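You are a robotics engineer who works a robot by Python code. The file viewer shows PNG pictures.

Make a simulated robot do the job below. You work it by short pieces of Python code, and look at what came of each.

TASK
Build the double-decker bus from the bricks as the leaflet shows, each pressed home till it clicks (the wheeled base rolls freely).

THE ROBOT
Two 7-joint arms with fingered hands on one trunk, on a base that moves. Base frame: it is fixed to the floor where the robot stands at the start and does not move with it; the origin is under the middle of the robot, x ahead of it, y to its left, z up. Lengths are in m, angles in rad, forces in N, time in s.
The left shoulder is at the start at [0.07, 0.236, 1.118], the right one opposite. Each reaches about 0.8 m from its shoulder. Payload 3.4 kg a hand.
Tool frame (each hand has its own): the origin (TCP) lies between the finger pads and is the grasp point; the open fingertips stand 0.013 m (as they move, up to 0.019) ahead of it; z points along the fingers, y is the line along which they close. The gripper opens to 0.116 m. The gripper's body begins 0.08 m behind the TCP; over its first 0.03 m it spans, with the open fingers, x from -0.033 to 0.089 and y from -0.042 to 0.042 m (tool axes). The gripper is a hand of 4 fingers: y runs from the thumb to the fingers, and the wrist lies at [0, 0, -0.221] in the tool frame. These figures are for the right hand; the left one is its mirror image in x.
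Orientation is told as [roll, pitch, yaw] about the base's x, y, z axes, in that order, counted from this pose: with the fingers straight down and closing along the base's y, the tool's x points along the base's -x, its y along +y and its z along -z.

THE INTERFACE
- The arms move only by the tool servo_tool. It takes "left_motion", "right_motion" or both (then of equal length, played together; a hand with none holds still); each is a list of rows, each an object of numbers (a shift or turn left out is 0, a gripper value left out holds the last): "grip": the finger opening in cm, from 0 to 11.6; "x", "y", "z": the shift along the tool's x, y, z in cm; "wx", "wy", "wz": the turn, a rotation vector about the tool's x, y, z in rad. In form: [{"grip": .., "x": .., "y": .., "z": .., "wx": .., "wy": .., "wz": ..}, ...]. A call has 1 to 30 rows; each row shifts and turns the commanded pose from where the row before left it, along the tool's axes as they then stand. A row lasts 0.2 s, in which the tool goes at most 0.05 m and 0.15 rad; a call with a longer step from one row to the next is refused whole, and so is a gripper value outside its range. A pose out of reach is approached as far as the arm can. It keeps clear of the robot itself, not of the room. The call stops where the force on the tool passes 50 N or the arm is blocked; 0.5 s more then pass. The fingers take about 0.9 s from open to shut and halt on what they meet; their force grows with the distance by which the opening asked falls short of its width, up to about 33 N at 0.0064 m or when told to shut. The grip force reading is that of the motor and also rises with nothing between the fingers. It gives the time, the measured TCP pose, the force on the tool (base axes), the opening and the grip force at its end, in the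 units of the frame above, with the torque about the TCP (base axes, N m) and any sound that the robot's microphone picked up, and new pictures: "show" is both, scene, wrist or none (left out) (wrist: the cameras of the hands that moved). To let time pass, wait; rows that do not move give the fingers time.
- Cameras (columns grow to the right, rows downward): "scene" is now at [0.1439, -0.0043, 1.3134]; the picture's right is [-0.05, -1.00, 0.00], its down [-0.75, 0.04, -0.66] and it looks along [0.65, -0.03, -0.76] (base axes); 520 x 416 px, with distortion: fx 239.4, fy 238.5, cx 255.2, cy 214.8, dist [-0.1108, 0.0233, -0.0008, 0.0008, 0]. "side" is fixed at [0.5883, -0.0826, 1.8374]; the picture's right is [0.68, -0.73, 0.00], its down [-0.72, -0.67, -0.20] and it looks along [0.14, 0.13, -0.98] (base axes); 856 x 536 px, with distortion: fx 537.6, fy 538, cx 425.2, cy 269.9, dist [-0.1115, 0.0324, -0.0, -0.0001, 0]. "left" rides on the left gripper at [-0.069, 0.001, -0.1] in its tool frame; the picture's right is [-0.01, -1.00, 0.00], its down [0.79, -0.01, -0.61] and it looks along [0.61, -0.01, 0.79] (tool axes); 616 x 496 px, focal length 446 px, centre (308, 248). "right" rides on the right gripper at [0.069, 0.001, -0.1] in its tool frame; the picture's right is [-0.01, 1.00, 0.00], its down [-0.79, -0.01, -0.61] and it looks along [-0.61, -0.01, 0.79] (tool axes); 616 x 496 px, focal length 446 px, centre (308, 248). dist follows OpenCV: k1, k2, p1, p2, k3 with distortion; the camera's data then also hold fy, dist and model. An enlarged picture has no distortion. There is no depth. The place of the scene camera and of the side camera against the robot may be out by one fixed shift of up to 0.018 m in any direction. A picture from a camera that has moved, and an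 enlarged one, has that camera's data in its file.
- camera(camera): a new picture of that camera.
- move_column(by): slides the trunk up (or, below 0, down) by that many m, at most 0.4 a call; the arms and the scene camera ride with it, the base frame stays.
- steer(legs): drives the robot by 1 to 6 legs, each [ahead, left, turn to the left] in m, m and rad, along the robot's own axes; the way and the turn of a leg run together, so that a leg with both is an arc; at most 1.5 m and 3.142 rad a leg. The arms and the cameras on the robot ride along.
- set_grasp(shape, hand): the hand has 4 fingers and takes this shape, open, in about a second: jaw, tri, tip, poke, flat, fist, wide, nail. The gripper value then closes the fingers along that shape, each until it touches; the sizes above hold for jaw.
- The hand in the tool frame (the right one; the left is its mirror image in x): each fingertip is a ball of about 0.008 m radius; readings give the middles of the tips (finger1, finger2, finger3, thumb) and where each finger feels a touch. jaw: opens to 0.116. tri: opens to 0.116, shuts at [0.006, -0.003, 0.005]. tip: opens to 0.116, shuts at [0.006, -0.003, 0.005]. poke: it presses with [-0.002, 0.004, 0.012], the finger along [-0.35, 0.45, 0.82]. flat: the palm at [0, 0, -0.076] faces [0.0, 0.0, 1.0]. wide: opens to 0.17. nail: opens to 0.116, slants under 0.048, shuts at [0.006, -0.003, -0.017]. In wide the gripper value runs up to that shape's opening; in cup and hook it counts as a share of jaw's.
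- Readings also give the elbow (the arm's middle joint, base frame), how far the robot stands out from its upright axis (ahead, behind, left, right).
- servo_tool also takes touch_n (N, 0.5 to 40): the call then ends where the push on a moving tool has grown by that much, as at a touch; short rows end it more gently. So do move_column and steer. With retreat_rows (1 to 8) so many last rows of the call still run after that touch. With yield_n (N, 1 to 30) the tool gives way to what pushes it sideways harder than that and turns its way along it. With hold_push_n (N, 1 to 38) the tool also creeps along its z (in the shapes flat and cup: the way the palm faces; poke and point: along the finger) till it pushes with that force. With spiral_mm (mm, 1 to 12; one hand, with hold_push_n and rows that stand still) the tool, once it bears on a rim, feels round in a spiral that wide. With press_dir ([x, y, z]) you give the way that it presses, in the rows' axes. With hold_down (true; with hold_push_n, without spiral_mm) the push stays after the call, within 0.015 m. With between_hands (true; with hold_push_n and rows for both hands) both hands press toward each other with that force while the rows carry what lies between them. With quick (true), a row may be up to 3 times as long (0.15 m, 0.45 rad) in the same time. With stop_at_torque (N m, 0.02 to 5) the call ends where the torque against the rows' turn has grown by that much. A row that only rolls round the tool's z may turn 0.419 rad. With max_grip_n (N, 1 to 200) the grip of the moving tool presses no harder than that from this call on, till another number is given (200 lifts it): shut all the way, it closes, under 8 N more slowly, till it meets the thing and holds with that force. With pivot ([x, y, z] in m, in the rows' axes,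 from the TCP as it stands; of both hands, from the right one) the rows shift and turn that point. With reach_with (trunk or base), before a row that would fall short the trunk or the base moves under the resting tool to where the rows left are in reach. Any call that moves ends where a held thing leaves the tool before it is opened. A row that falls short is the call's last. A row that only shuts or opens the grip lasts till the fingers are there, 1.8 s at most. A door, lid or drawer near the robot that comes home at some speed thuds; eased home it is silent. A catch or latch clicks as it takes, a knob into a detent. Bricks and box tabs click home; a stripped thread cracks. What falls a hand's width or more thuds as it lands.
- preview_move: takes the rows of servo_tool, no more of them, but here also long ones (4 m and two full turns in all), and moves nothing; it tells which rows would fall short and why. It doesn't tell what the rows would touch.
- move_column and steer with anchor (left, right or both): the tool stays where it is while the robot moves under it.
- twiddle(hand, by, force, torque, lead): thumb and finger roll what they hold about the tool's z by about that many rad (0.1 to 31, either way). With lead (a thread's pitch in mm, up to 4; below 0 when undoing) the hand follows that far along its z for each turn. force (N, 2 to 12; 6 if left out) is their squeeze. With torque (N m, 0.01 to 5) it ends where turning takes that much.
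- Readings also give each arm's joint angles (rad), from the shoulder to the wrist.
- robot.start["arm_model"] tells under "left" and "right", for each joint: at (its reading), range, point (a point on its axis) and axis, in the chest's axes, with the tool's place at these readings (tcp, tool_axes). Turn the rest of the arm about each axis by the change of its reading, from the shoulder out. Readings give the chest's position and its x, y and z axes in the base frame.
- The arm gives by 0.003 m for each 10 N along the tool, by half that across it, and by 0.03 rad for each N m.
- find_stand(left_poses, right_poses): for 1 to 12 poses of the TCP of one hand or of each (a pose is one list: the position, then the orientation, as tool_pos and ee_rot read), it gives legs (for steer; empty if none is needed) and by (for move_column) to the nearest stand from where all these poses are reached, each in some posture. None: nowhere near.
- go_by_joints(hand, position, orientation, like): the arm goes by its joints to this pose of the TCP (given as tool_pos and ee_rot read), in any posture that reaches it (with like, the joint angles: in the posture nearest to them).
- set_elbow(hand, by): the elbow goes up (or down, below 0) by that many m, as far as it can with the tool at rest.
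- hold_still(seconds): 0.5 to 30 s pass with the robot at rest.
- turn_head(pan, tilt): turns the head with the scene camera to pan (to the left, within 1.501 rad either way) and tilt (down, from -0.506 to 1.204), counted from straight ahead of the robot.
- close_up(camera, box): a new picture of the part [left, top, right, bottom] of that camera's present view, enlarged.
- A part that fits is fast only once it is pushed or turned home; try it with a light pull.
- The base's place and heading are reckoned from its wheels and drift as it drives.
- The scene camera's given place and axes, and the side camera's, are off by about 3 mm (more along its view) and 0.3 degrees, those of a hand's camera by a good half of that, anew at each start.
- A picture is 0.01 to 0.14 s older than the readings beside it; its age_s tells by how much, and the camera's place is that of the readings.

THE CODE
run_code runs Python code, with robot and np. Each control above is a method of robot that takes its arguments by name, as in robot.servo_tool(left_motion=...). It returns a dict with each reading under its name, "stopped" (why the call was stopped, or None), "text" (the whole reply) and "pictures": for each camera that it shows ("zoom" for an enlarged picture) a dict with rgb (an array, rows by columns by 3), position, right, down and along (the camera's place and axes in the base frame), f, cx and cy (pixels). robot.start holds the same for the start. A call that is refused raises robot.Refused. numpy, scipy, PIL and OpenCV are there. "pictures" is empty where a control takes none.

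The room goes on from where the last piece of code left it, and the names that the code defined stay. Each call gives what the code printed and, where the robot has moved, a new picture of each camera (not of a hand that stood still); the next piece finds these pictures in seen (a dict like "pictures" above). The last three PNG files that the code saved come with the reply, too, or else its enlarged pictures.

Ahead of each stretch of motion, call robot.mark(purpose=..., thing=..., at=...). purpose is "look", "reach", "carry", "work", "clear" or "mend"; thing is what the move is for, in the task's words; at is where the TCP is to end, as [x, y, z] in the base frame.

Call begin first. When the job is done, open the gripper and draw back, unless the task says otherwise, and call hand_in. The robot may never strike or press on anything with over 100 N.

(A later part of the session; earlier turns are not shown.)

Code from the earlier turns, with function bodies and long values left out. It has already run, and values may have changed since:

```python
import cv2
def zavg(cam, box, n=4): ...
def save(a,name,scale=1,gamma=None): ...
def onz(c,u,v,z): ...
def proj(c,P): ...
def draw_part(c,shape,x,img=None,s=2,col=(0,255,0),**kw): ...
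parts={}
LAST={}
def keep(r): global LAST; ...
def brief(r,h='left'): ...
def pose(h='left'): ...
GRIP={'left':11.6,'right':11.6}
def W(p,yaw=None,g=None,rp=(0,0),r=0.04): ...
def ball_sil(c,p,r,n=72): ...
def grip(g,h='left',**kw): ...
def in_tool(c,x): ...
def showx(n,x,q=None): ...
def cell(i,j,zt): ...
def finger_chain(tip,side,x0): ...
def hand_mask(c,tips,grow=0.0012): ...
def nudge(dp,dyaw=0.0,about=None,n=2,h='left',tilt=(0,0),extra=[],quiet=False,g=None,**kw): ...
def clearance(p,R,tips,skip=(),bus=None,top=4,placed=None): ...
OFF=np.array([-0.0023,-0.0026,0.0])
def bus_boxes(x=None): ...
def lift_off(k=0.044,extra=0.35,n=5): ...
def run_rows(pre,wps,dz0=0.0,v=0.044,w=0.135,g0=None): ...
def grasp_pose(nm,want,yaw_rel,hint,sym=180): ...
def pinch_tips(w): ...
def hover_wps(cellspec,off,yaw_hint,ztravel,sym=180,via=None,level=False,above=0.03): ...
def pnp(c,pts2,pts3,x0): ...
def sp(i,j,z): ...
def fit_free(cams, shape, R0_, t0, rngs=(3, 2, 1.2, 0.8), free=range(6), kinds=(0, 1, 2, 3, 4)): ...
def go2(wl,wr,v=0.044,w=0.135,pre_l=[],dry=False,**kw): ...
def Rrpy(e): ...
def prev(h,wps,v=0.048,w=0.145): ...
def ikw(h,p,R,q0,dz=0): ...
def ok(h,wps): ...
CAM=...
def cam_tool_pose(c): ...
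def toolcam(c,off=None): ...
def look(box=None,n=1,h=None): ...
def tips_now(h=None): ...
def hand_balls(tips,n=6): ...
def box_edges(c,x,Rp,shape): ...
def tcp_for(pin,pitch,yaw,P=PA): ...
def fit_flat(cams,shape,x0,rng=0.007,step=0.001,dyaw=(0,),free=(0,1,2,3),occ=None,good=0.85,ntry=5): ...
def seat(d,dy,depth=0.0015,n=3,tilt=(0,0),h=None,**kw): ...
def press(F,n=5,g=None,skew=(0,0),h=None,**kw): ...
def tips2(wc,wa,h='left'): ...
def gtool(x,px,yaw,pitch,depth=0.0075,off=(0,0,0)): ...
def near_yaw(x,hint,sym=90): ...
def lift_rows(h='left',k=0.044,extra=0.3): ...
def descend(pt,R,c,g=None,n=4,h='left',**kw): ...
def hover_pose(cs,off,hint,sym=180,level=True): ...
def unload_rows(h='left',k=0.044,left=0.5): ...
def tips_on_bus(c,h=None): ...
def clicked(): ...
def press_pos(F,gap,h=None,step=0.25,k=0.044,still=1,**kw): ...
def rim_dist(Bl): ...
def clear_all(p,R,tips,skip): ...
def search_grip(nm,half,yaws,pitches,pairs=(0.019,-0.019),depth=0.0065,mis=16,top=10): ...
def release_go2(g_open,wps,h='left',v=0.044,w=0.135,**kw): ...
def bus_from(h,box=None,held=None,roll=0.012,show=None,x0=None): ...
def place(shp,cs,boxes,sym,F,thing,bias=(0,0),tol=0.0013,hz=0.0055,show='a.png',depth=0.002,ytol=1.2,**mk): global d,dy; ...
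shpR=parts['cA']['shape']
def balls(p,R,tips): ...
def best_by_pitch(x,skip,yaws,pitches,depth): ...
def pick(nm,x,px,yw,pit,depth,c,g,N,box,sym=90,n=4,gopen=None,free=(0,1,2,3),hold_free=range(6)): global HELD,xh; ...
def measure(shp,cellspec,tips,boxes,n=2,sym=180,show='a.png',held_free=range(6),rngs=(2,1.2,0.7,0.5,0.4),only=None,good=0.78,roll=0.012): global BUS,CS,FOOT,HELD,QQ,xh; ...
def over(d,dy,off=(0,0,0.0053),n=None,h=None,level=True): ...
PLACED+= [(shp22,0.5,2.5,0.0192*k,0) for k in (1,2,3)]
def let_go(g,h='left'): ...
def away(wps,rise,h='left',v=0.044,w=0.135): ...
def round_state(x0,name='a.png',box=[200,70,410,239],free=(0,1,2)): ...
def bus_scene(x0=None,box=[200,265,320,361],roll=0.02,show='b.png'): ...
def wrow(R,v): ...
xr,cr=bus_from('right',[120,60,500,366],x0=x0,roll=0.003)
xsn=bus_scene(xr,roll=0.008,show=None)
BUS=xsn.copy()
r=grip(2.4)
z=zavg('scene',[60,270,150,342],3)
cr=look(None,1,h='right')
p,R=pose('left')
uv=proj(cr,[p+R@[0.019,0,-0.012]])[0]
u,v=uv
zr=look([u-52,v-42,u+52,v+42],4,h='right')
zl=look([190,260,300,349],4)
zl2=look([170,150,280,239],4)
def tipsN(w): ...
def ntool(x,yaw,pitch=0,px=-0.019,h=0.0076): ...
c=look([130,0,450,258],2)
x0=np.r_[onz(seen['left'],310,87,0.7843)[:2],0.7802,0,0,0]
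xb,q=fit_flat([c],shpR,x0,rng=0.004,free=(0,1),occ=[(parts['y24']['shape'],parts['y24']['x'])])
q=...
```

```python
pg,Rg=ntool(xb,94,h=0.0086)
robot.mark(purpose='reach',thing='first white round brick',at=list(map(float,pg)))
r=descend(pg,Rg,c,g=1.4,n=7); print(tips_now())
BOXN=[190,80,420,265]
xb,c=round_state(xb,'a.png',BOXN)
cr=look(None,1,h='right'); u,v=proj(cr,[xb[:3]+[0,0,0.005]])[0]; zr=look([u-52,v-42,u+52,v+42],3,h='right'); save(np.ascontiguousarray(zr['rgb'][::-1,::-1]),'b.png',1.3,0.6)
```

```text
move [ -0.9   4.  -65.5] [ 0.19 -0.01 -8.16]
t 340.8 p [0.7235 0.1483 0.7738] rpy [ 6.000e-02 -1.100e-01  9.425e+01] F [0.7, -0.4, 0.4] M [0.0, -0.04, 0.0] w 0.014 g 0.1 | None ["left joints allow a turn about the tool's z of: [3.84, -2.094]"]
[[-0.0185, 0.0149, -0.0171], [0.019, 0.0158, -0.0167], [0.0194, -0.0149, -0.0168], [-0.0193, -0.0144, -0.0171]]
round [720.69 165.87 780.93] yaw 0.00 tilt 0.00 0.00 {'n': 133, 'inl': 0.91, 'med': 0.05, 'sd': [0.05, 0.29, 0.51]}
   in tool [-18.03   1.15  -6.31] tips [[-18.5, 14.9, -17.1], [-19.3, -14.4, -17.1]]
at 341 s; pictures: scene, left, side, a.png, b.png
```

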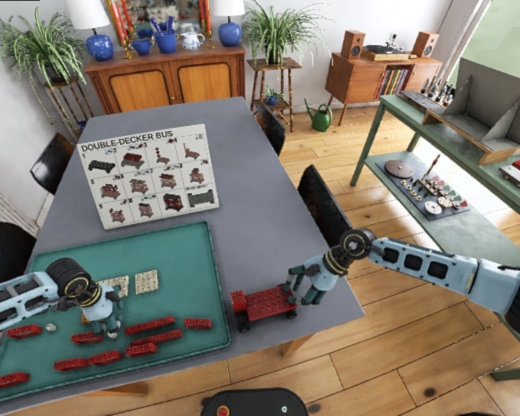

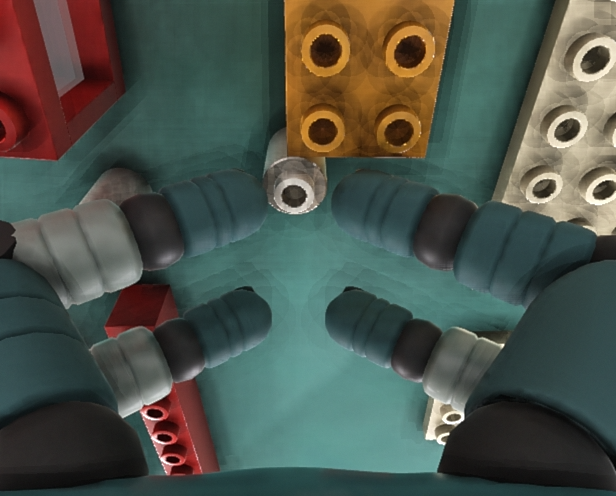

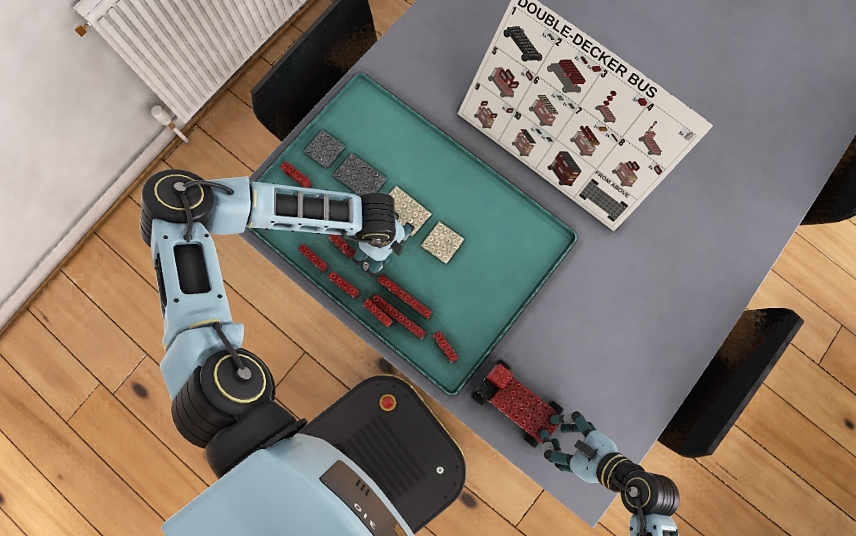

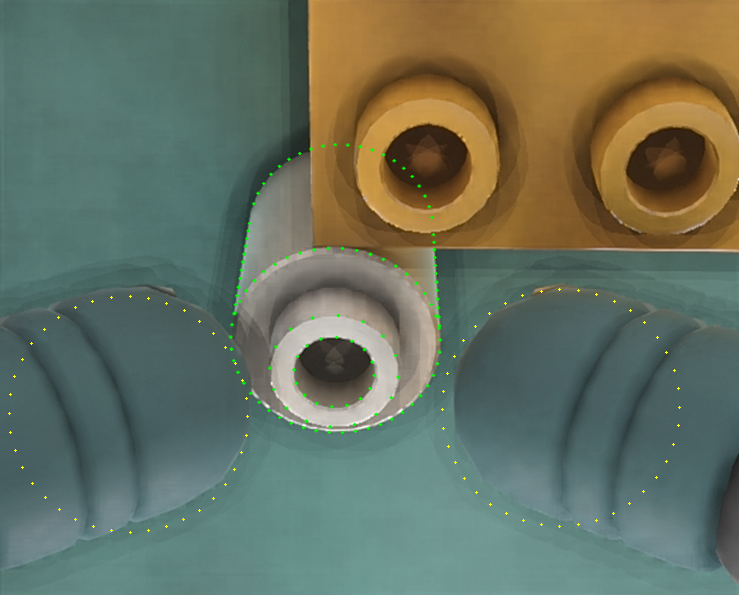

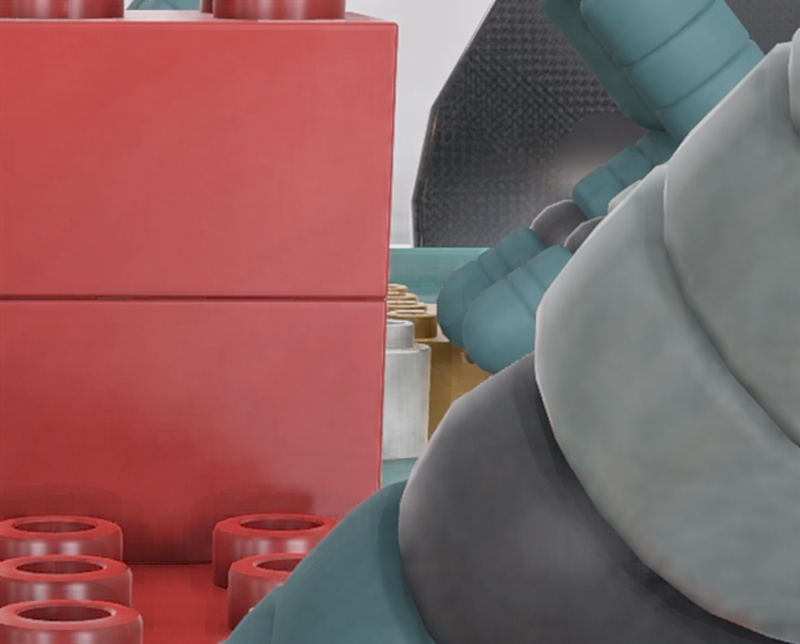

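```python
u,v=proj(cr,[xb[:3]+[0.010,0,0.003]])[0]; zr=look([u-20,v-16,u+20,v+16],6,h='right'); im=np.ascontiguousarray(zr['rgb'][::-1,::-1]); save(im,'b.png',1.3,0.6)
print(zr['f']*1.3/np.linalg.norm(xb[:3]-zr['position'])/1000,'px/mm', zr['position'])
```

```text
14.358285758567236 px/mm [ 0.69220048 -0.4505588   0.85454149]
at 341 s; pictures: b.png
```

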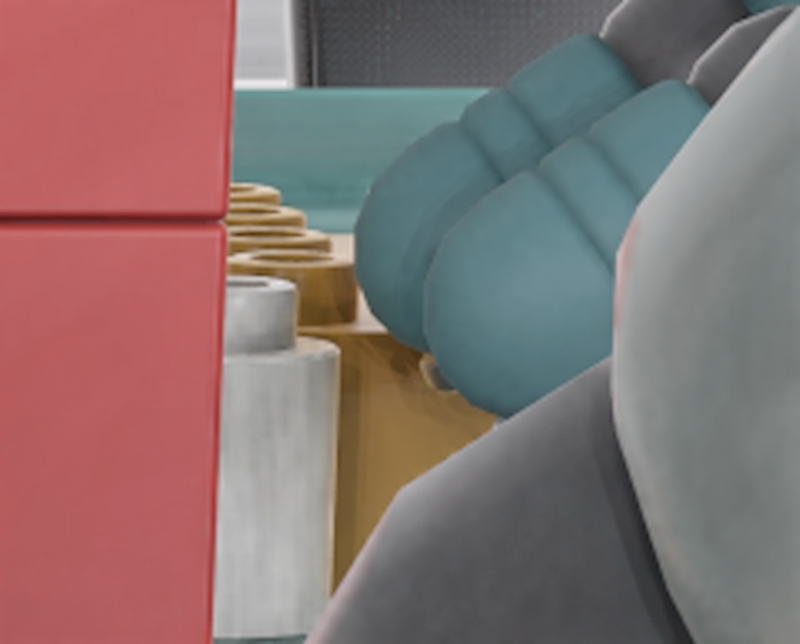

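```python
r=keep(robot.servo_tool(left_motion=[dict(x=-0.1,y=0.1),dict(z=0.0),dict(grip=0.0)],max_grip_n=8)); GRIP['left']=0.0; brief(r); print(tips_now(),r.get('left_touch'))
c1=look(BOXN,1); save(c1,'a.png',1.0)
zr=look([u-20,v-16,u+20,v+16],3,h='right'); save(np.ascontiguousarray(zr['rgb'][::-1,::-1]),'b.png',1.0,0.6)
```

```text
t 342.4 p [0.7217 0.1496 0.7738] rpy [ 6.000e-02 -1.100e-01  9.425e+01] F [0.5, 0.0, 1.2] M [-0.02, 0.06, -0.01] w 0.0 g 7.3 | None ['left_mean force: [0.12, -0.09, 1.16]', "left joints allow a turn about the tool's z of: [3.84, -2.094]"]
[[-0.0191, 0.0064, -0.0179], [0.0192, 0.0065, -0.0173], [0.0184, -0.0063, -0.0175], [-0.0194, -0.0067, -0.0186]] None
at 343 s; pictures: scene, left, side, a.png, b.png
```

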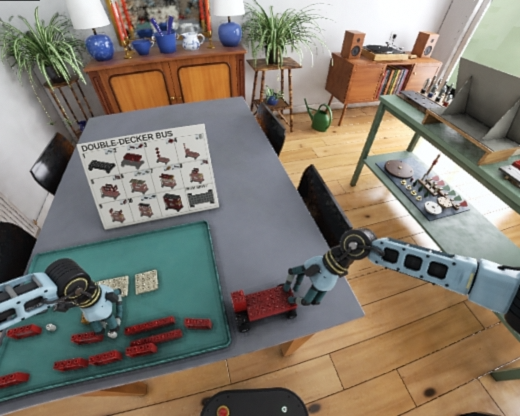

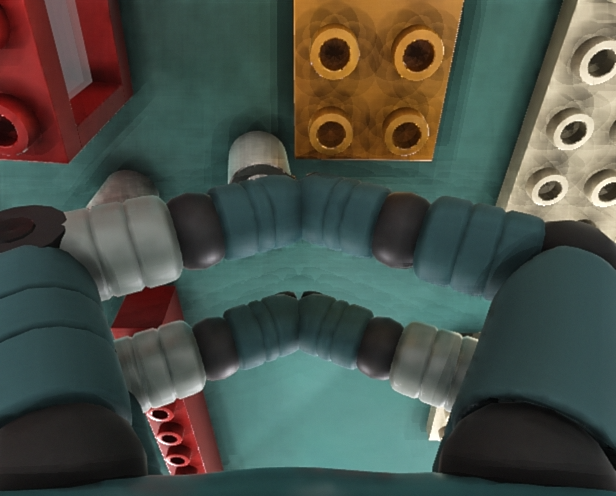

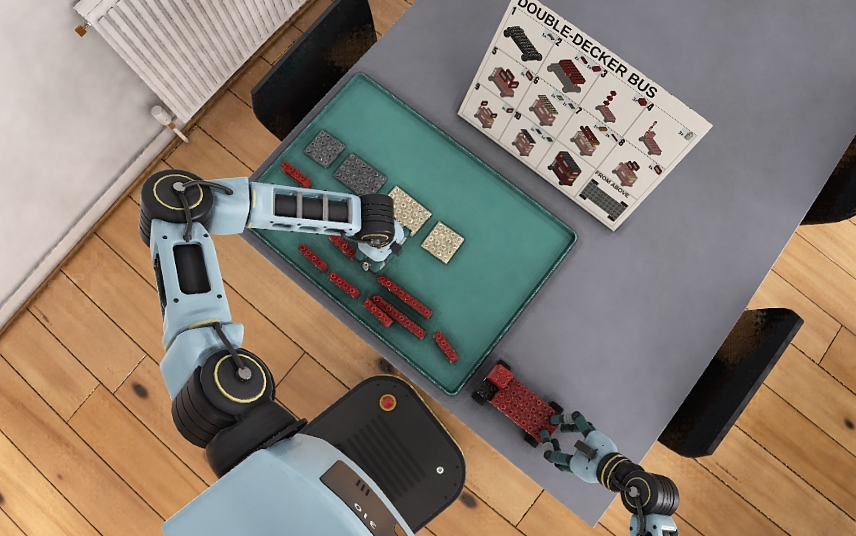

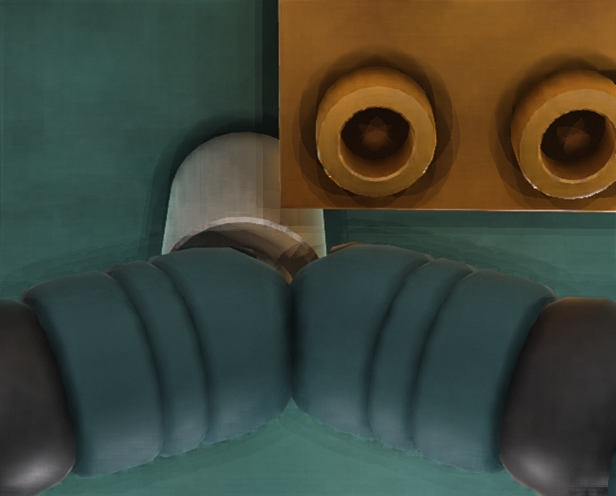

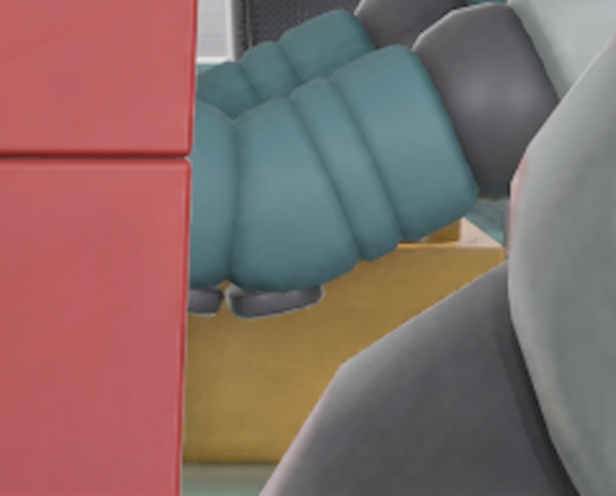

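```python
r=grip(1.8)
OFF0=OFF.copy(); OFF=np.array([-0.0038,-0.0026,-0.0033]); CAM['left']['off']=OFF
for q_ in parts.values(): q_['x'][:3]+=[0,0.0015,0.0033]
BUS[2]=0.7915
ZT=0.7835
c=look(None,3); c['mask']=hand_mask(c,tips_now(),0.0)
im=cv2.resize((255*(c['rgb']/255.)**0.6).astype(np.uint8),None,fx=2,fy=2,interpolation=cv2.INTER_CUBIC); tc=toolcam(c,OFF)
for t in np.array(tips_now()):
    for u_,v_ in (proj(tc,ball_sil(tc,t,0.008,40))+.5)*2-.5: cv2.circle(im,(int(u_),int(v_)),1,(255,255,0),-1)
x0=np.r_[onz(c,262,185,ZT)[:2],ZT,0,0,0]
xb,q=fit_flat([c],shpR,x0,rng=0.006,free=(0,1)); showx('cB',xb,q); print(in_tool(c,xb)[0]*1000)
save(draw_part(c,shpR,xb,im,s=2)[150:750,200:1000],'a.png')
```

```text
t 343.6 p [0.7216 0.1497 0.7733] rpy [ 6.000e-02 -1.100e-01  9.425e+01] F [0.2, 0.0, -0.1] M [-0.02, 0.01, -0.02] w 0.0177 g 0.0 | None ['left_mean force: [0.23, 0.06, -0.28]', "left joints allow a turn about the tool's z of: [3.84, -2.094]"]
   tips [[-0.0194, 0.0171, -0.0168], [0.0188, 0.0171, -0.018], [0.0191, -0.0175, -0.0182], [-0.0195, -0.0168, -0.0171]]
cB [710.19 175.35 783.5 ] yaw 0.00 tilt 0.00 0.00 {'n': 97, 'inl': 0.61, 'med': 0.106, 'sd': [0.13, 0.14]}
[-27.1196817    9.06682957 -10.77811663]
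at 344 s; pictures: scene, left, side, a.png
```

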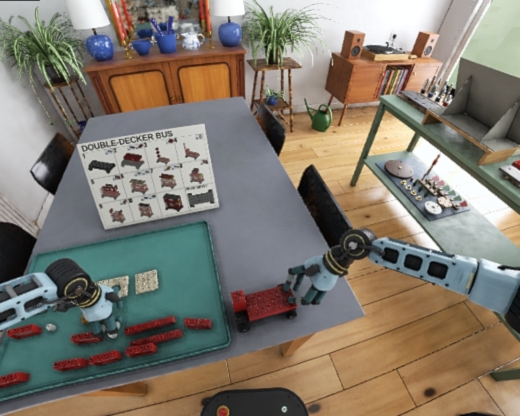

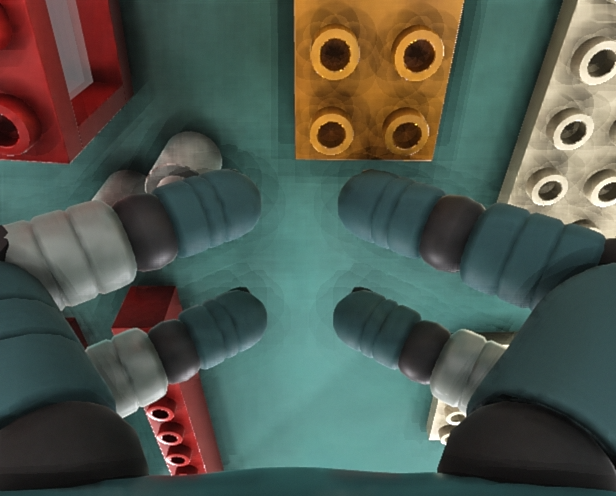

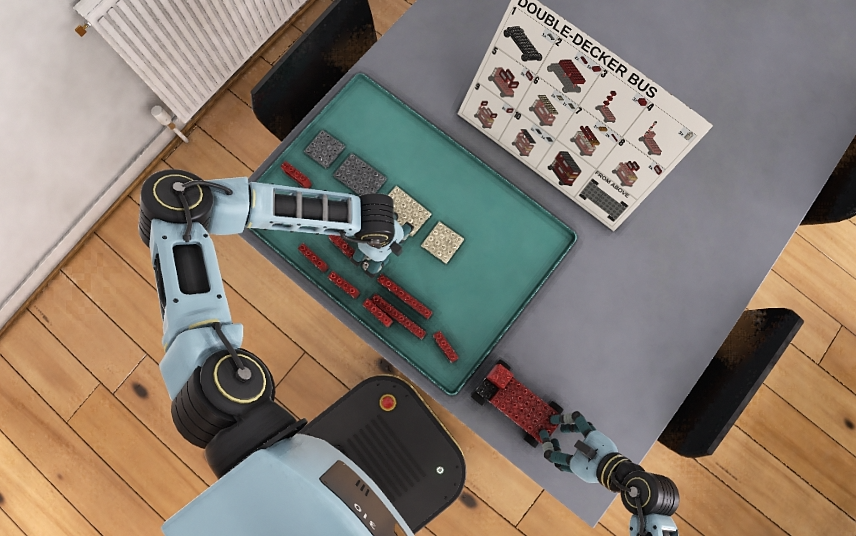

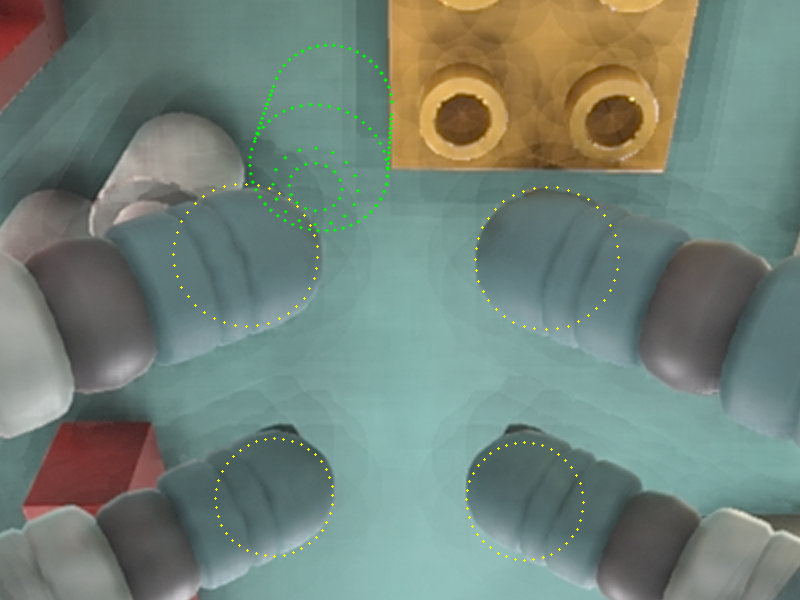

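```python
print(LAST['text'])
c=look(None,2); save(c,'a.png',1.5)
z=zavg('side',[380,130,560,270],3); save(z,'b.png')
print(shpR, PLACED)
```

```text
time: 343.6
left_tool_pos: [0.7216, 0.1497, 0.7733]
left_ee_rot: [0.001, -0.002, 1.645]
left_ft_force: [0.2, 0.0, -0.1]
left_mean force: [0.23, 0.06, -0.28]
left_moment: [-0.02, 0.01, -0.02]
left_gripper_width: 0.0177
left_grasp_force: 0.0
left_shape: nail
left_fingertips: [[-0.0194, 0.0171, -0.0168], [0.0188, 0.0171, -0.018], [0.0191, -0.0175, -0.0182], [-0.0195, -0.0168, -0.0171]]
left_joint angles: [0.689, 1.328, -1.314, 1.874, -1.977, 1.068, 0.85]
left_elbow: [0.5187, 0.3133, 1.1514]
right_tool_pos: [0.6816, -0.3352, 0.8129]
right_ee_rot: [0.0, -0.616, 1.657]
right_ft_force: [-0.3, -1.4, 9.0]
right_mean force: [0.08, -0.07, 8.28]
right_moment: [0.2, 0.09, -0.03]
right_gripper_width: 0.0162
right_grasp_force: 0.1
right_shape: jaw
right_fingertips: [[0.0197, 0.0159, 0.0047], [-0.0186, 0.0156, 0.0057], [-0.0188, -0.0153, 0.0042], [0.0191, -0.0159, 0.0043]]
right_joint angles: [0.894, 0.934, -1.429, 1.723, -1.417, 0.955, 0.307]
right_elbow: [0.4523, -0.6243, 1.1065]
left joints allow a turn about the tool's z of: [3.84, -2.094]
trunk travel left (down, up): [-0.726, 0.214]
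robot x, y, heading: [0.3099, -0.1594, -0.15]
stands out: [0.479, 0.263, 0.561, 0.507]
chest position: [0.3094, -0.1568, 1.2203]
chest axes: [[0.9884, -0.1516, -0.0012], [0.1516, 0.9884, -0.0007], [0.0013, 0.0005, 1.0]]
head pan, tilt: [-0.047, 0.853]
(1, 1, 0.0192, True) [((10, 4, 0.0096), 4.5, 1.5, 0.0, 0), ((6, 2, 0.0192), 4.5, 2.5, 0.0192, 0), ((6, 2, 0.0192), 4.5, 0.5, 0.0192, 0), ((4, 2, 0.0192), 8.5, 1.5, 0.0192, 1), ((2, 2, 0.0192), 0.5, 2.5, 0.0192, 0), ((2, 2, 0.0192), 0.5, 2.5, 0.0384, 0), ((2, 2, 0.0192), 0.5, 2.5, 0.0576, 0)]
at 344 s; pictures: a.png, b.png
```

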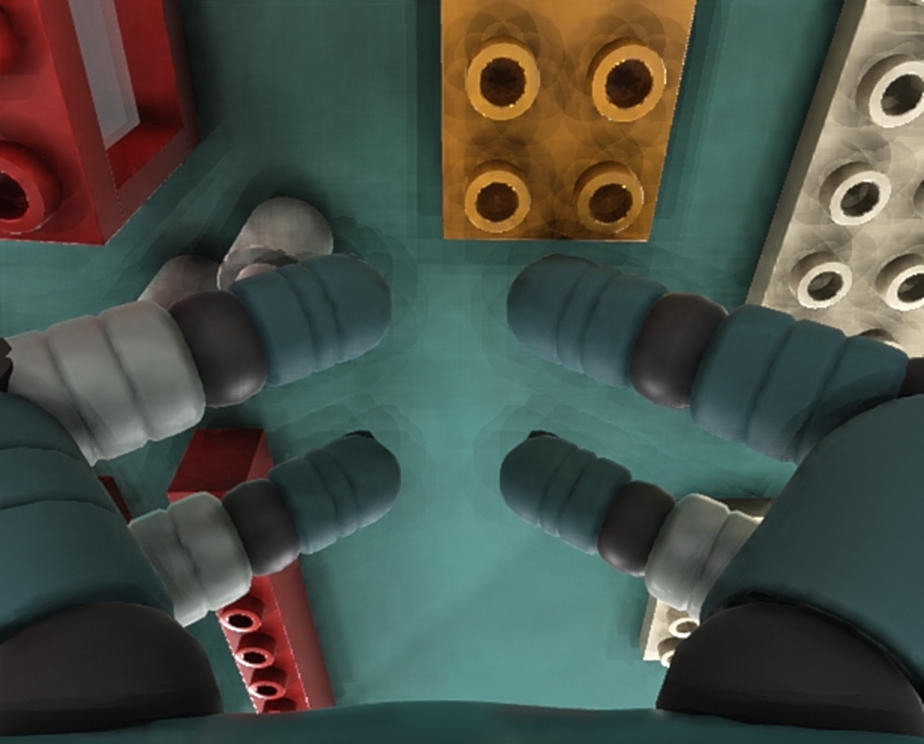

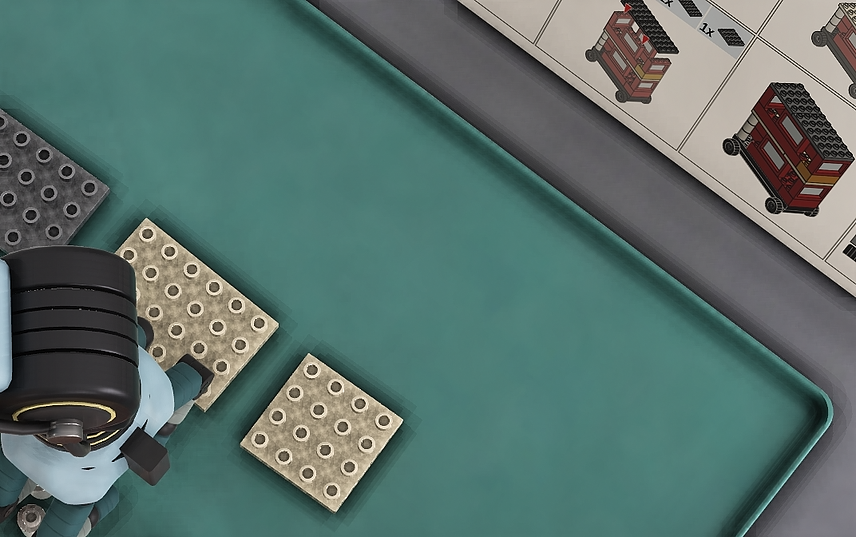

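```python
print(np.round(finger_chain([0.019,0.016,0.005],1,0.019)[0][0],4))
for t in ([0.019,0.016,0.005],[0.019,0.016,-0.0174]):
    print([(np.round(a*1000,1).tolist(),round(b*1000,1)) for a,b in finger_chain(t,1,0.019)])
```

```text
[ 0.019  0.028 -0.073]
[([19.0, 28.0, -73.0], 11.8), ([19.0, 42.1, -33.5], 11.2), ([19.0, 27.4, -9.4], 8.8), ([19.0, 16.0, 5.0], 8.0)]
[([19.0, 28.0, -73.0], 11.8), ([19.0, 55.8, -41.5], 11.2), ([19.0, 32.6, -26.2], 8.8), ([19.0, 16.0, -17.4], 8.0)]
at 344 s; pictures: none, as the robot has not moved
```

```python
def tipsN2(wc,wa): return [[-0.019,wc,-0.0174],[0.019,wa,-0.0174],[0.019,-wa,-0.0174],[-0.019,-wc,-0.0174]]
def nsearch(x,skip,yaws,pxs=(-0.019,0.019),pit=0,w=0.0165,tray=True):
    for px in pxs:
        out=[]
        for yw in yaws:
            p,R=ntool(x,yw,pit,px,0.0063); a=(clear_all if tray else (lambda p,R,t,skip: clearance(p,R,t,skip=skip,top=2)))(p,R,tipsN(w),skip)
            out.append((yw,a[0][0],a[0][1]))
        print('cam' if px<0 else 'away',out)
nsearch(parts['cA']['x'],('cA',),range(-30,215,15))
for lv in (1,2,3):
    print('level',lv); nsearch(cell(0,0,0.0192*lv),(),range(-60,215,15),tray=False)
```

```text
cam [(-30, -6.0, 'wA'), (-15, -7.7, 'wA'), (0, -9.6, 'wA'), (15, -7.7, 'wA'), (30, 0.8, 'wA'), (45, 9.0, 'wA'), (60, 16.0, 'wA'), (75, 21.5, 'wA'), (90, 22.6, 'g46'), (105, 19.6, 'g46'), (120, 16.8, 'g46'), (135, 9.7, 'wA'), (150, 1.2, 'wA'), (165, -7.7, 'wA'), (180, -9.6, 'wA'), (195, -7.7, 'wA'), (210, -3.0, 'wA')]
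away [(-30, 1.2, 'wA'), (-15, -7.7, 'wA'), (0, -9.6, 'wA'), (15, -7.7, 'wA'), (30, -3.0, 'wA'), (45, -11.3, 'wA'), (60, -15.5, 'wA'), (75, -10.5, 'wA'), (90, 0.2, 'wA'), (105, -9.4, 'wA'), (120, -15.4, 'wA'), (135, -12.5, 'wA'), (150, -6.0, 'wA'), (165, -7.7, 'wA'), (180, -9.6, 'wA'), (195, -7.7, 'wA'), (210, 0.8, 'wA')]
level 1
cam [(-60, -5.1, 'bus5'), (-45, 1.4, 'bus5'), (-30, 3.4, 'bus2'), (-15, 1.4, 'bus2'), (0, -1.1, 'bus2'), (15, -0.4, 'bus2'), (30, 0.4, 'bus2'), (45, -6.2, 'bus5'), (60, -12.1, 'bus5'), (75, -17.4, 'bus6'), (90, -16.7, 'bus6'), (105, -11.3, 'bus5'), (120, -12.7, 'bus5'), (135, -17.6, 'bus5'), (150, -17.6, 'bus5'), (165, -12.8, 'bus5'), (180, -12.8, 'bus5'), (195, -17.6, 'bus5'), (210, -17.6, 'bus5')]
away [(-60, -12.7, 'bus5'), (-45, -17.6, 'bus5'), (-30, -17.6, 'bus5'), (-15, -12.8, 'bus5'), (0, -12.8, 'bus5'), (15, -17.6, 'bus5'), (30, -17.6, 'bus5'), (45, -14.1, 'bus5'), (60, -12.1, 'bus5'), (75, -17.4, 'bus6'), (90, -16.7, 'bus6'), (105, -11.3, 'bus5'), (120, -5.1, 'bus5'), (135, 1.4, 'bus5'), (150, 3.4, 'bus2'), (165, 1.4, 'bus2'), (180, -1.1, 'bus2'), (195, -0.4, 'bus2'), (210, 0.4, 'bus2')]
level 2
cam [(-60, -5.1, 'bus6'), (-45, 1.4, 'bus6'), (-30, 7.2, 'bus6'), (-15, 12.1, 'bus6'), (0, 16.0, 'bus2'), (15, 10.5, 'bus6'), (30, 2.3, 'bus6'), (45, -6.2, 'bus6'), (60, -12.1, 'bus6'), (75, -13.3, 'bus6'), (90, -14.1, 'bus6'), (105, -11.3, 'bus6'), (120, -12.7, 'bus6'), (135, -17.6, 'bus6'), (150, -17.6, 'bus6'), (165, -12.8, 'bus6'), (180, -12.8, 'bus6'), (195, -17.6, 'bus6'), (210, -17.6, 'bus6')]
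away [(-60, -12.7, 'bus6'), (-45, -17.6, 'bus6'), (-30, -17.6, 'bus6'), (-15, -12.8, 'bus6'), (0, -12.8, 'bus6'), (15, -17.6, 'bus6'), (30, -17.6, 'bus6'), (45, -14.1, 'bus6'), (60, -12.1, 'bus6'), (75, -13.3, 'bus6'), (90, -14.1, 'bus6'), (105, -11.3, 'bus6'), (120, -5.1, 'bus6'), (135, 1.4, 'bus6'), (150, 7.2, 'bus6'), (165, 12.1, 'bus6'), (180, 16.0, 'bus2'), (195, 10.5, 'bus6'), (210, 2.3, 'bus6')]
level 3
cam [(-60, 2.1, 'bus6'), (-45, 5.0, 'bus6'), (-30, 9.0, 'bus6'), (-15, 13.1, 'bus6'), (0, 17.1, 'bus6'), (15, 13.6, 'bus6'), (30, 8.6, 'bus6'), (45, 4.5, 'bus6'), (60, 0.8, 'bus6'), (75, 0.8, 'bus6'), (90, -1.1, 'bus6'), (105, -0.4, 'bus6'), (120, -1.7, 'bus6'), (135, -5.6, 'bus6'), (150, -3.2, 'bus6'), (165, -4.5, 'bus6'), (180, -5.6, 'bus6'), (195, -3.0, 'bus6'), (210, -4.9, 'bus6')]
away [(-60, -1.7, 'bus6'), (-45, -5.6, 'bus6'), (-30, -3.2, 'bus6'), (-15, -4.5, 'bus6'), (0, -5.6, 'bus6'), (15, -3.0, 'bus6'), (30, -4.9, 'bus6'), (45, -1.4, 'bus6'), (60, 0.8, 'bus6'), (75, 0.8, 'bus6'), (90, -1.1, 'bus6'), (105, -0.4, 'bus6'), (120, 2.1, 'bus6'), (135, 5.0, 'bus6'), (150, 9.0, 'bus6'), (165, 13.1, 'bus6'), (180, 17.1, 'bus6'), (195, 13.6, 'bus6'), (210, 8.6, 'bus6')]
at 344 s; pictures: none, as the robot has not moved
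```

```python
xA=parts['cA']['x'].copy(); print(xA)
pg,Rg=ntool(xA,60,0,-0.019,0.0063); print(pg)
robot.mark(purpose='reach',thing='white round brick',at=list(map(float,pg)))
wps=[W([0.7216,0.20,0.832],85,r=0.03),W(pg+[0,-0.01,0.05],62,r=0.03),W(pg+[0,0,0.016],60)]
away(wps,0.035)
c=look([200,70,410,239],2); c['mask']=hand_mask(c,tips_now(),0.0)
xA,q=fit_flat([c],shpR,xA,rng=0.005,free=(0,1,2)); showx('cA',xA,q); print(in_tool(c,xA)[0]*1000)
save(draw_part(c,shpR,xA,s=1.2),'a.png')
```

```text
[0.71393111 0.32836115 0.7835     0.         0.         0.        ]
[0.70443111 0.31190666 0.7724    ]
t 347.1 p [0.7058 0.3122 0.7899] rpy [ 0.11 -0.23 59.99] F [-0.5, 0.2, -0.8] M [0.01, 0.01, -0.05] w 0.0178 g 0.0 | None ["left joints allow a turn about the tool's z of: [2.618, -3.316]"]
   err mm [1.37 0.29 1.5 ] rows 11
cA [715.38 328.18 782.79] yaw 0.00 tilt 0.00 0.00 {'n': 141, 'inl': 0.96, 'med': 0.048, 'sd': [0.16, 0.25, 0.58]}
[-19.88209936   0.84337224   6.06265749]
at 347 s; pictures: scene, left, side, a.png
```

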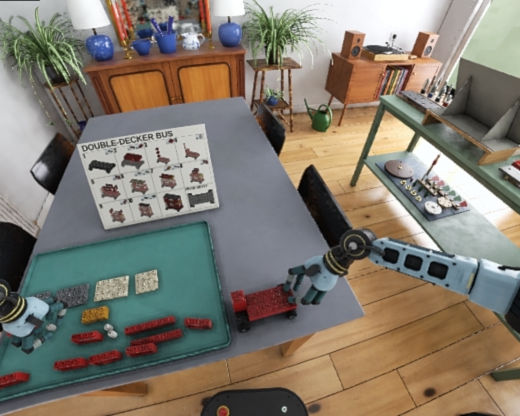

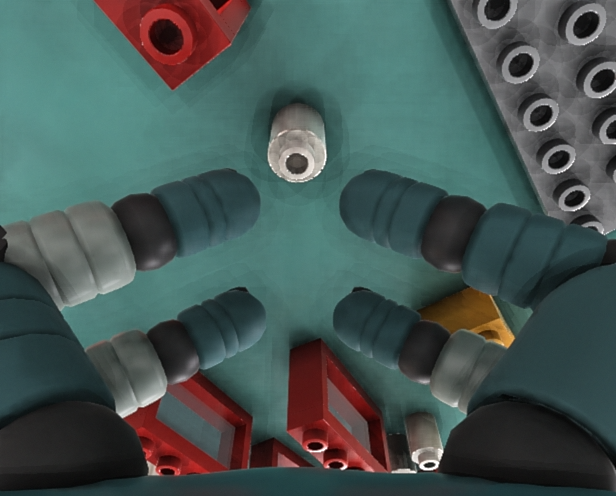

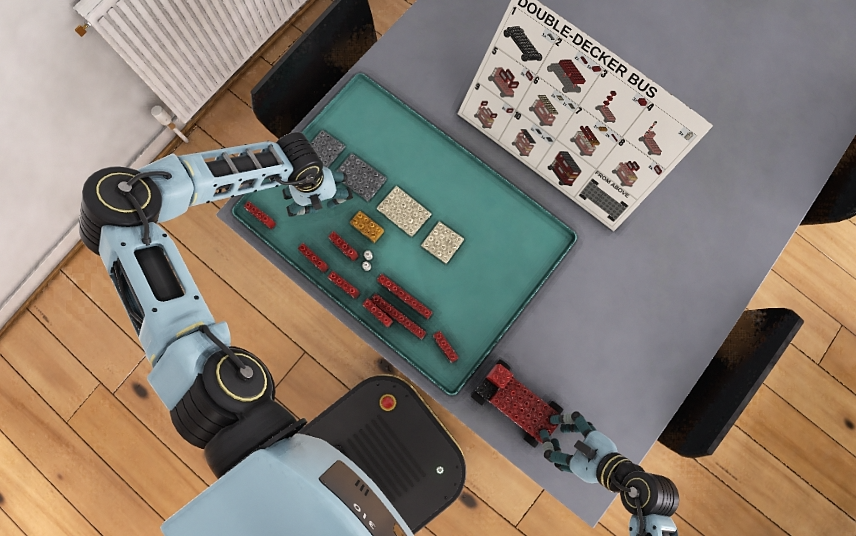

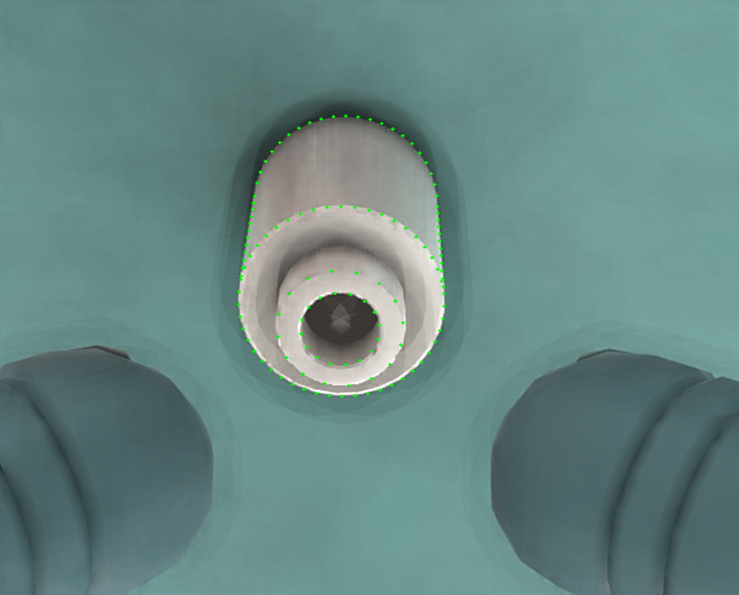

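```python
pg,Rg=ntool(xA,60,0,-0.019,0.006)
descend(pg,Rg,c,n=4)
xA,c=round_state(xA,box=[200,90,410,259])
```

```text
move [ -0.3   1.2 -17.4] [-0.26  0.11  0.  ]
t 348.5 p [0.7057 0.3123 0.7713] rpy [-0.11  0.4  59.99] F [0.5, 0.7, -0.6] M [-0.01, 0.06, 0.0] w 0.0178 g 0.1 | None ["left joints allow a turn about the tool's z of: [2.618, -3.316]"]
round [715.07 329.33 783.12] yaw 0.00 tilt 0.00 0.00 {'n': 141, 'inl': 0.94, 'med': 0.055, 'sd': [0.16, 0.26, 0.5]}
   in tool [-19.05  -0.34 -10.99] tips [[-19.400000000000002, 17.1, -16.8], [-19.5, -16.8, -17.1]]
at 348 s; pictures: scene, left, side, a.png
```

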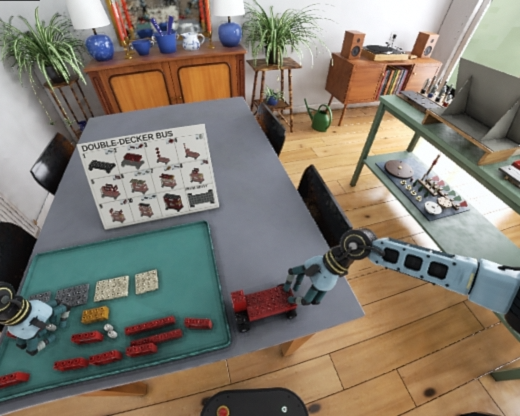

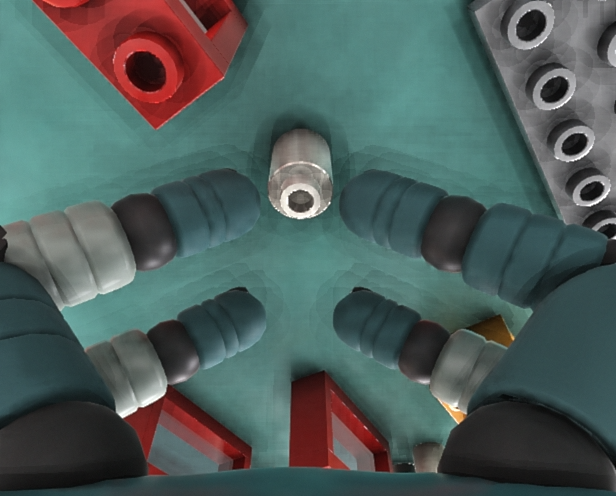

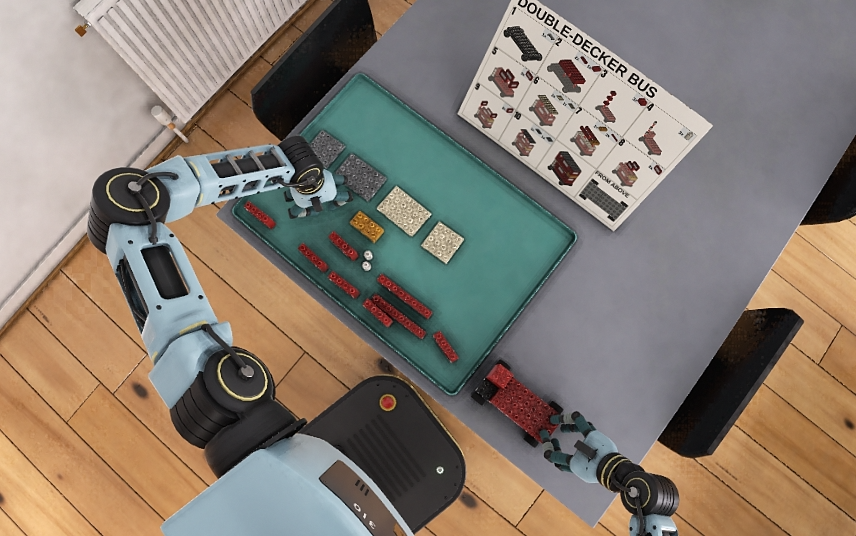

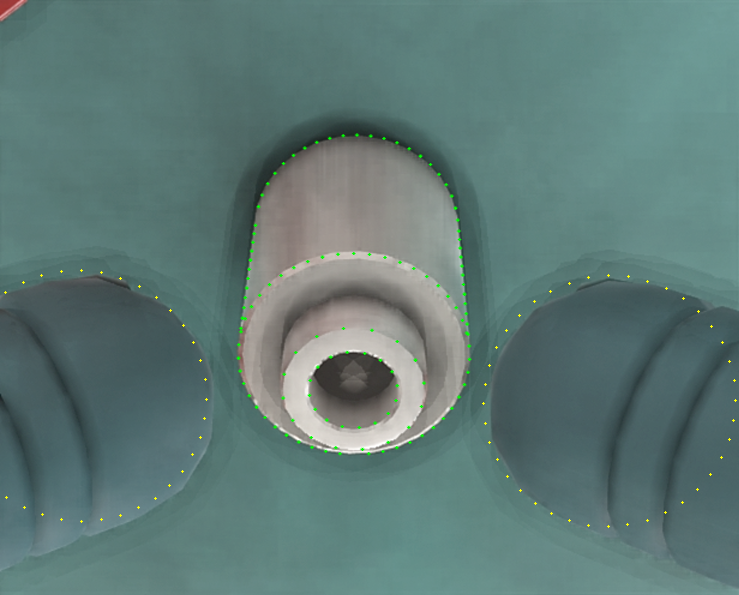

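```python
r=grip(0.0,max_grip_n=1.5); print(r.get('left_touch'))
xA,c=round_state(xA,box=[200,90,410,259],free=range(6))
```

```text
t 349.6 p [0.7054 0.3111 0.7738] rpy [-0.17  0.23 59.99] F [-0.5, -0.6, 5.5] M [0.09, -0.05, -0.04] w 0.0014 g 2.1 | None ['left_mean force: [0.21, -0.42, 1.46]', "left joints allow a turn about the tool's z of: [2.618, -3.316]"]
   tips [[-0.0198, 0.0095, -0.0178], [0.0194, 0.0074, -0.0177], [0.0194, -0.007, -0.0182], [-0.019, -0.0089, -0.0171]]
None
round [716.69 333.85 792.37] yaw 6.35 tilt -2.52 1.30 {'n': 76, 'inl': 0.87, 'med': 0.031, 'sd': [1.71, 2.67, 5.57, 9.36, 1.16, 0.87]}
   in tool [-24.48   0.82 -18.3 ] tips [[-19.8, 9.5, -17.8], [-19.0, -8.9, -17.1]]
at 350 s; pictures: scene, left, side, a.png
```

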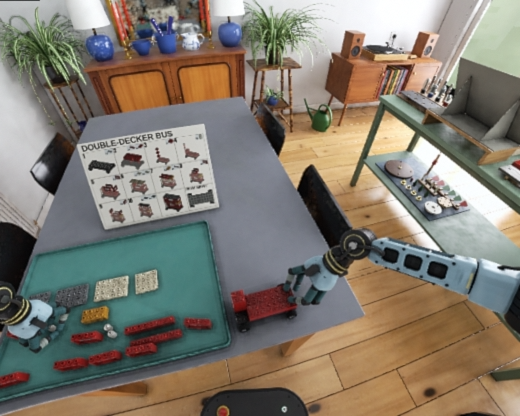

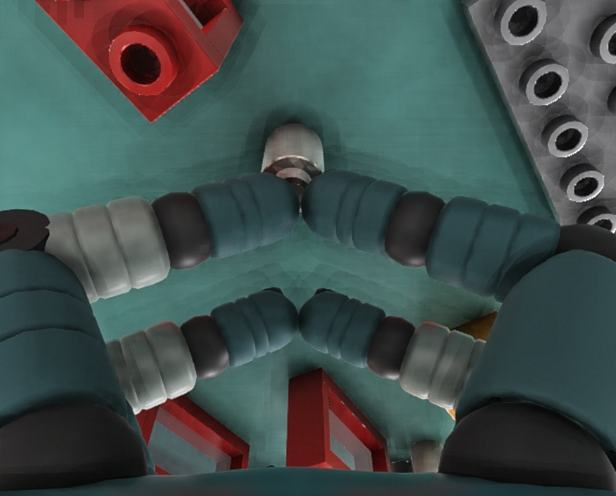

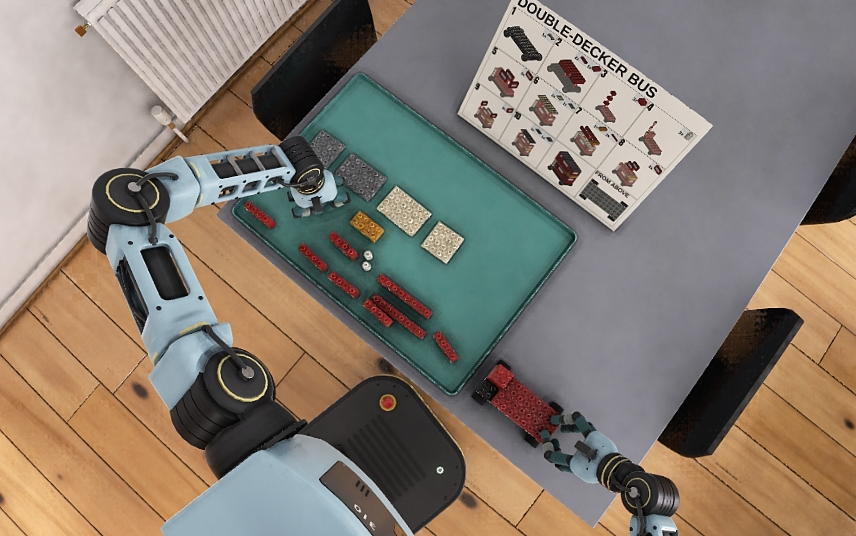

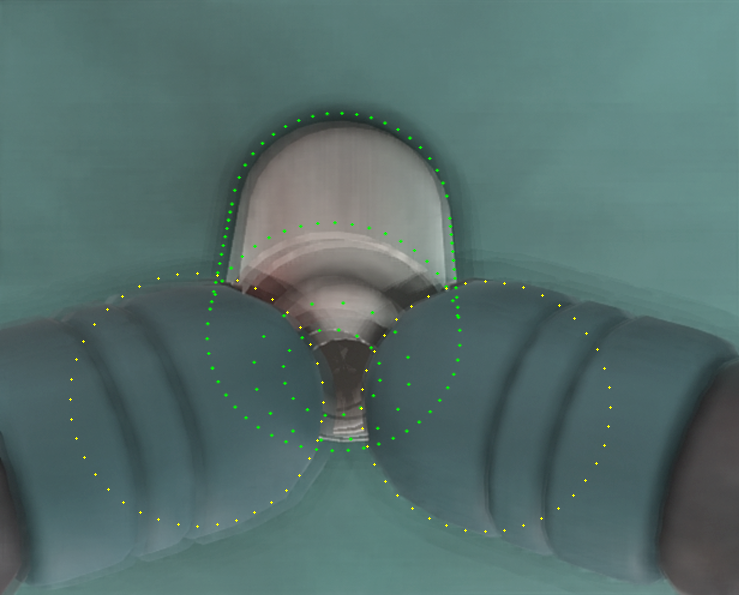

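```python
c=look([245,115,350,235],4); save(c,'a.png',1.5,gamma=0.7)
c2=look([245,270,355,360],4); save(c2,'b.png',1.5,gamma=0.7)
c3=look([200,90,410,259],3); c3['mask']=hand_mask(c3,tips_now(),0.0)
x0=np.r_[0.71507,0.32933,0.7831,0,0,0]
x,q=fit_flat([c3],shpR,x0,rng=0.002,free=(0,1)); showx('r',x,q); print(in_tool(c3,x)[0]*1000)
save(draw_part(c3,shpR,x,s=1.2),'c.png')
print(LAST['text'])
```

```text
r [713.61 329.6  783.1 ] yaw 0.00 tilt 0.00 0.00 {'n': 75, 'inl': 0.76, 'med': 0.075, 'sd': [0.09, 0.08]}
[-19.59166739   1.71926218  -9.12275267]
time: 349.6
left_tool_pos: [0.7054, 0.3111, 0.7738]
left_ee_rot: [-0.003, 0.004, 1.047]
left_ft_force: [-0.5, -0.6, 5.5]
left_mean force: [0.21, -0.42, 1.46]
left_moment: [0.09, -0.05, -0.04]
left_gripper_width: 0.0014
left_grasp_force: 2.1
left_shape: nail
left_fingertips: [[-0.0198, 0.0095, -0.0178], [0.0194, 0.0074, -0.0177], [0.0194, -0.007, -0.0182], [-0.019, -0.0089, -0.0171]]
left_joint angles: [0.604, 1.559, -1.332, 1.606, -1.611, 0.843, -0.311]
left_elbow: [0.4774, 0.3304, 1.1972]
right_tool_pos: [0.6816, -0.3353, 0.8128]
right_ee_rot: [-0.004, -0.617, 1.659]
right_ft_force: [0.6, -0.6, 11.3]
right_mean force: [0.2, 0.06, 9.28]
right_moment: [0.34, -0.06, 0.04]
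right_gripper_width: 0.0167
right_grasp_force: 0.0
right_shape: jaw
right_fingertips: [[0.0197, 0.0159, 0.0047], [-0.0187, 0.0161, 0.0037], [-0.0199, -0.0164, 0.0049], [0.0191, -0.0159, 0.0043]]
right_joint angles: [0.894, 0.934, -1.429, 1.721, -1.417, 0.953, 0.304]
right_elbow: [0.4523, -0.6243, 1.1065]
left joints allow a turn about the tool's z of: [2.618, -3.316]
trunk travel left (down, up): [-0.726, 0.214]
robot x, y, heading: [0.3099, -0.1594, -0.15]
stands out: [0.479, 0.263, 0.617, 0.506]
chest position: [0.3092, -0.156, 1.2199]
chest axes: [[0.9884, -0.1516, -0.0009], [0.1516, 0.9884, -0.0008], [0.001, 0.0006, 1.0]]
head pan, tilt: [-0.047, 0.853]
at 350 s; pictures: a.png, b.png, c.png
```

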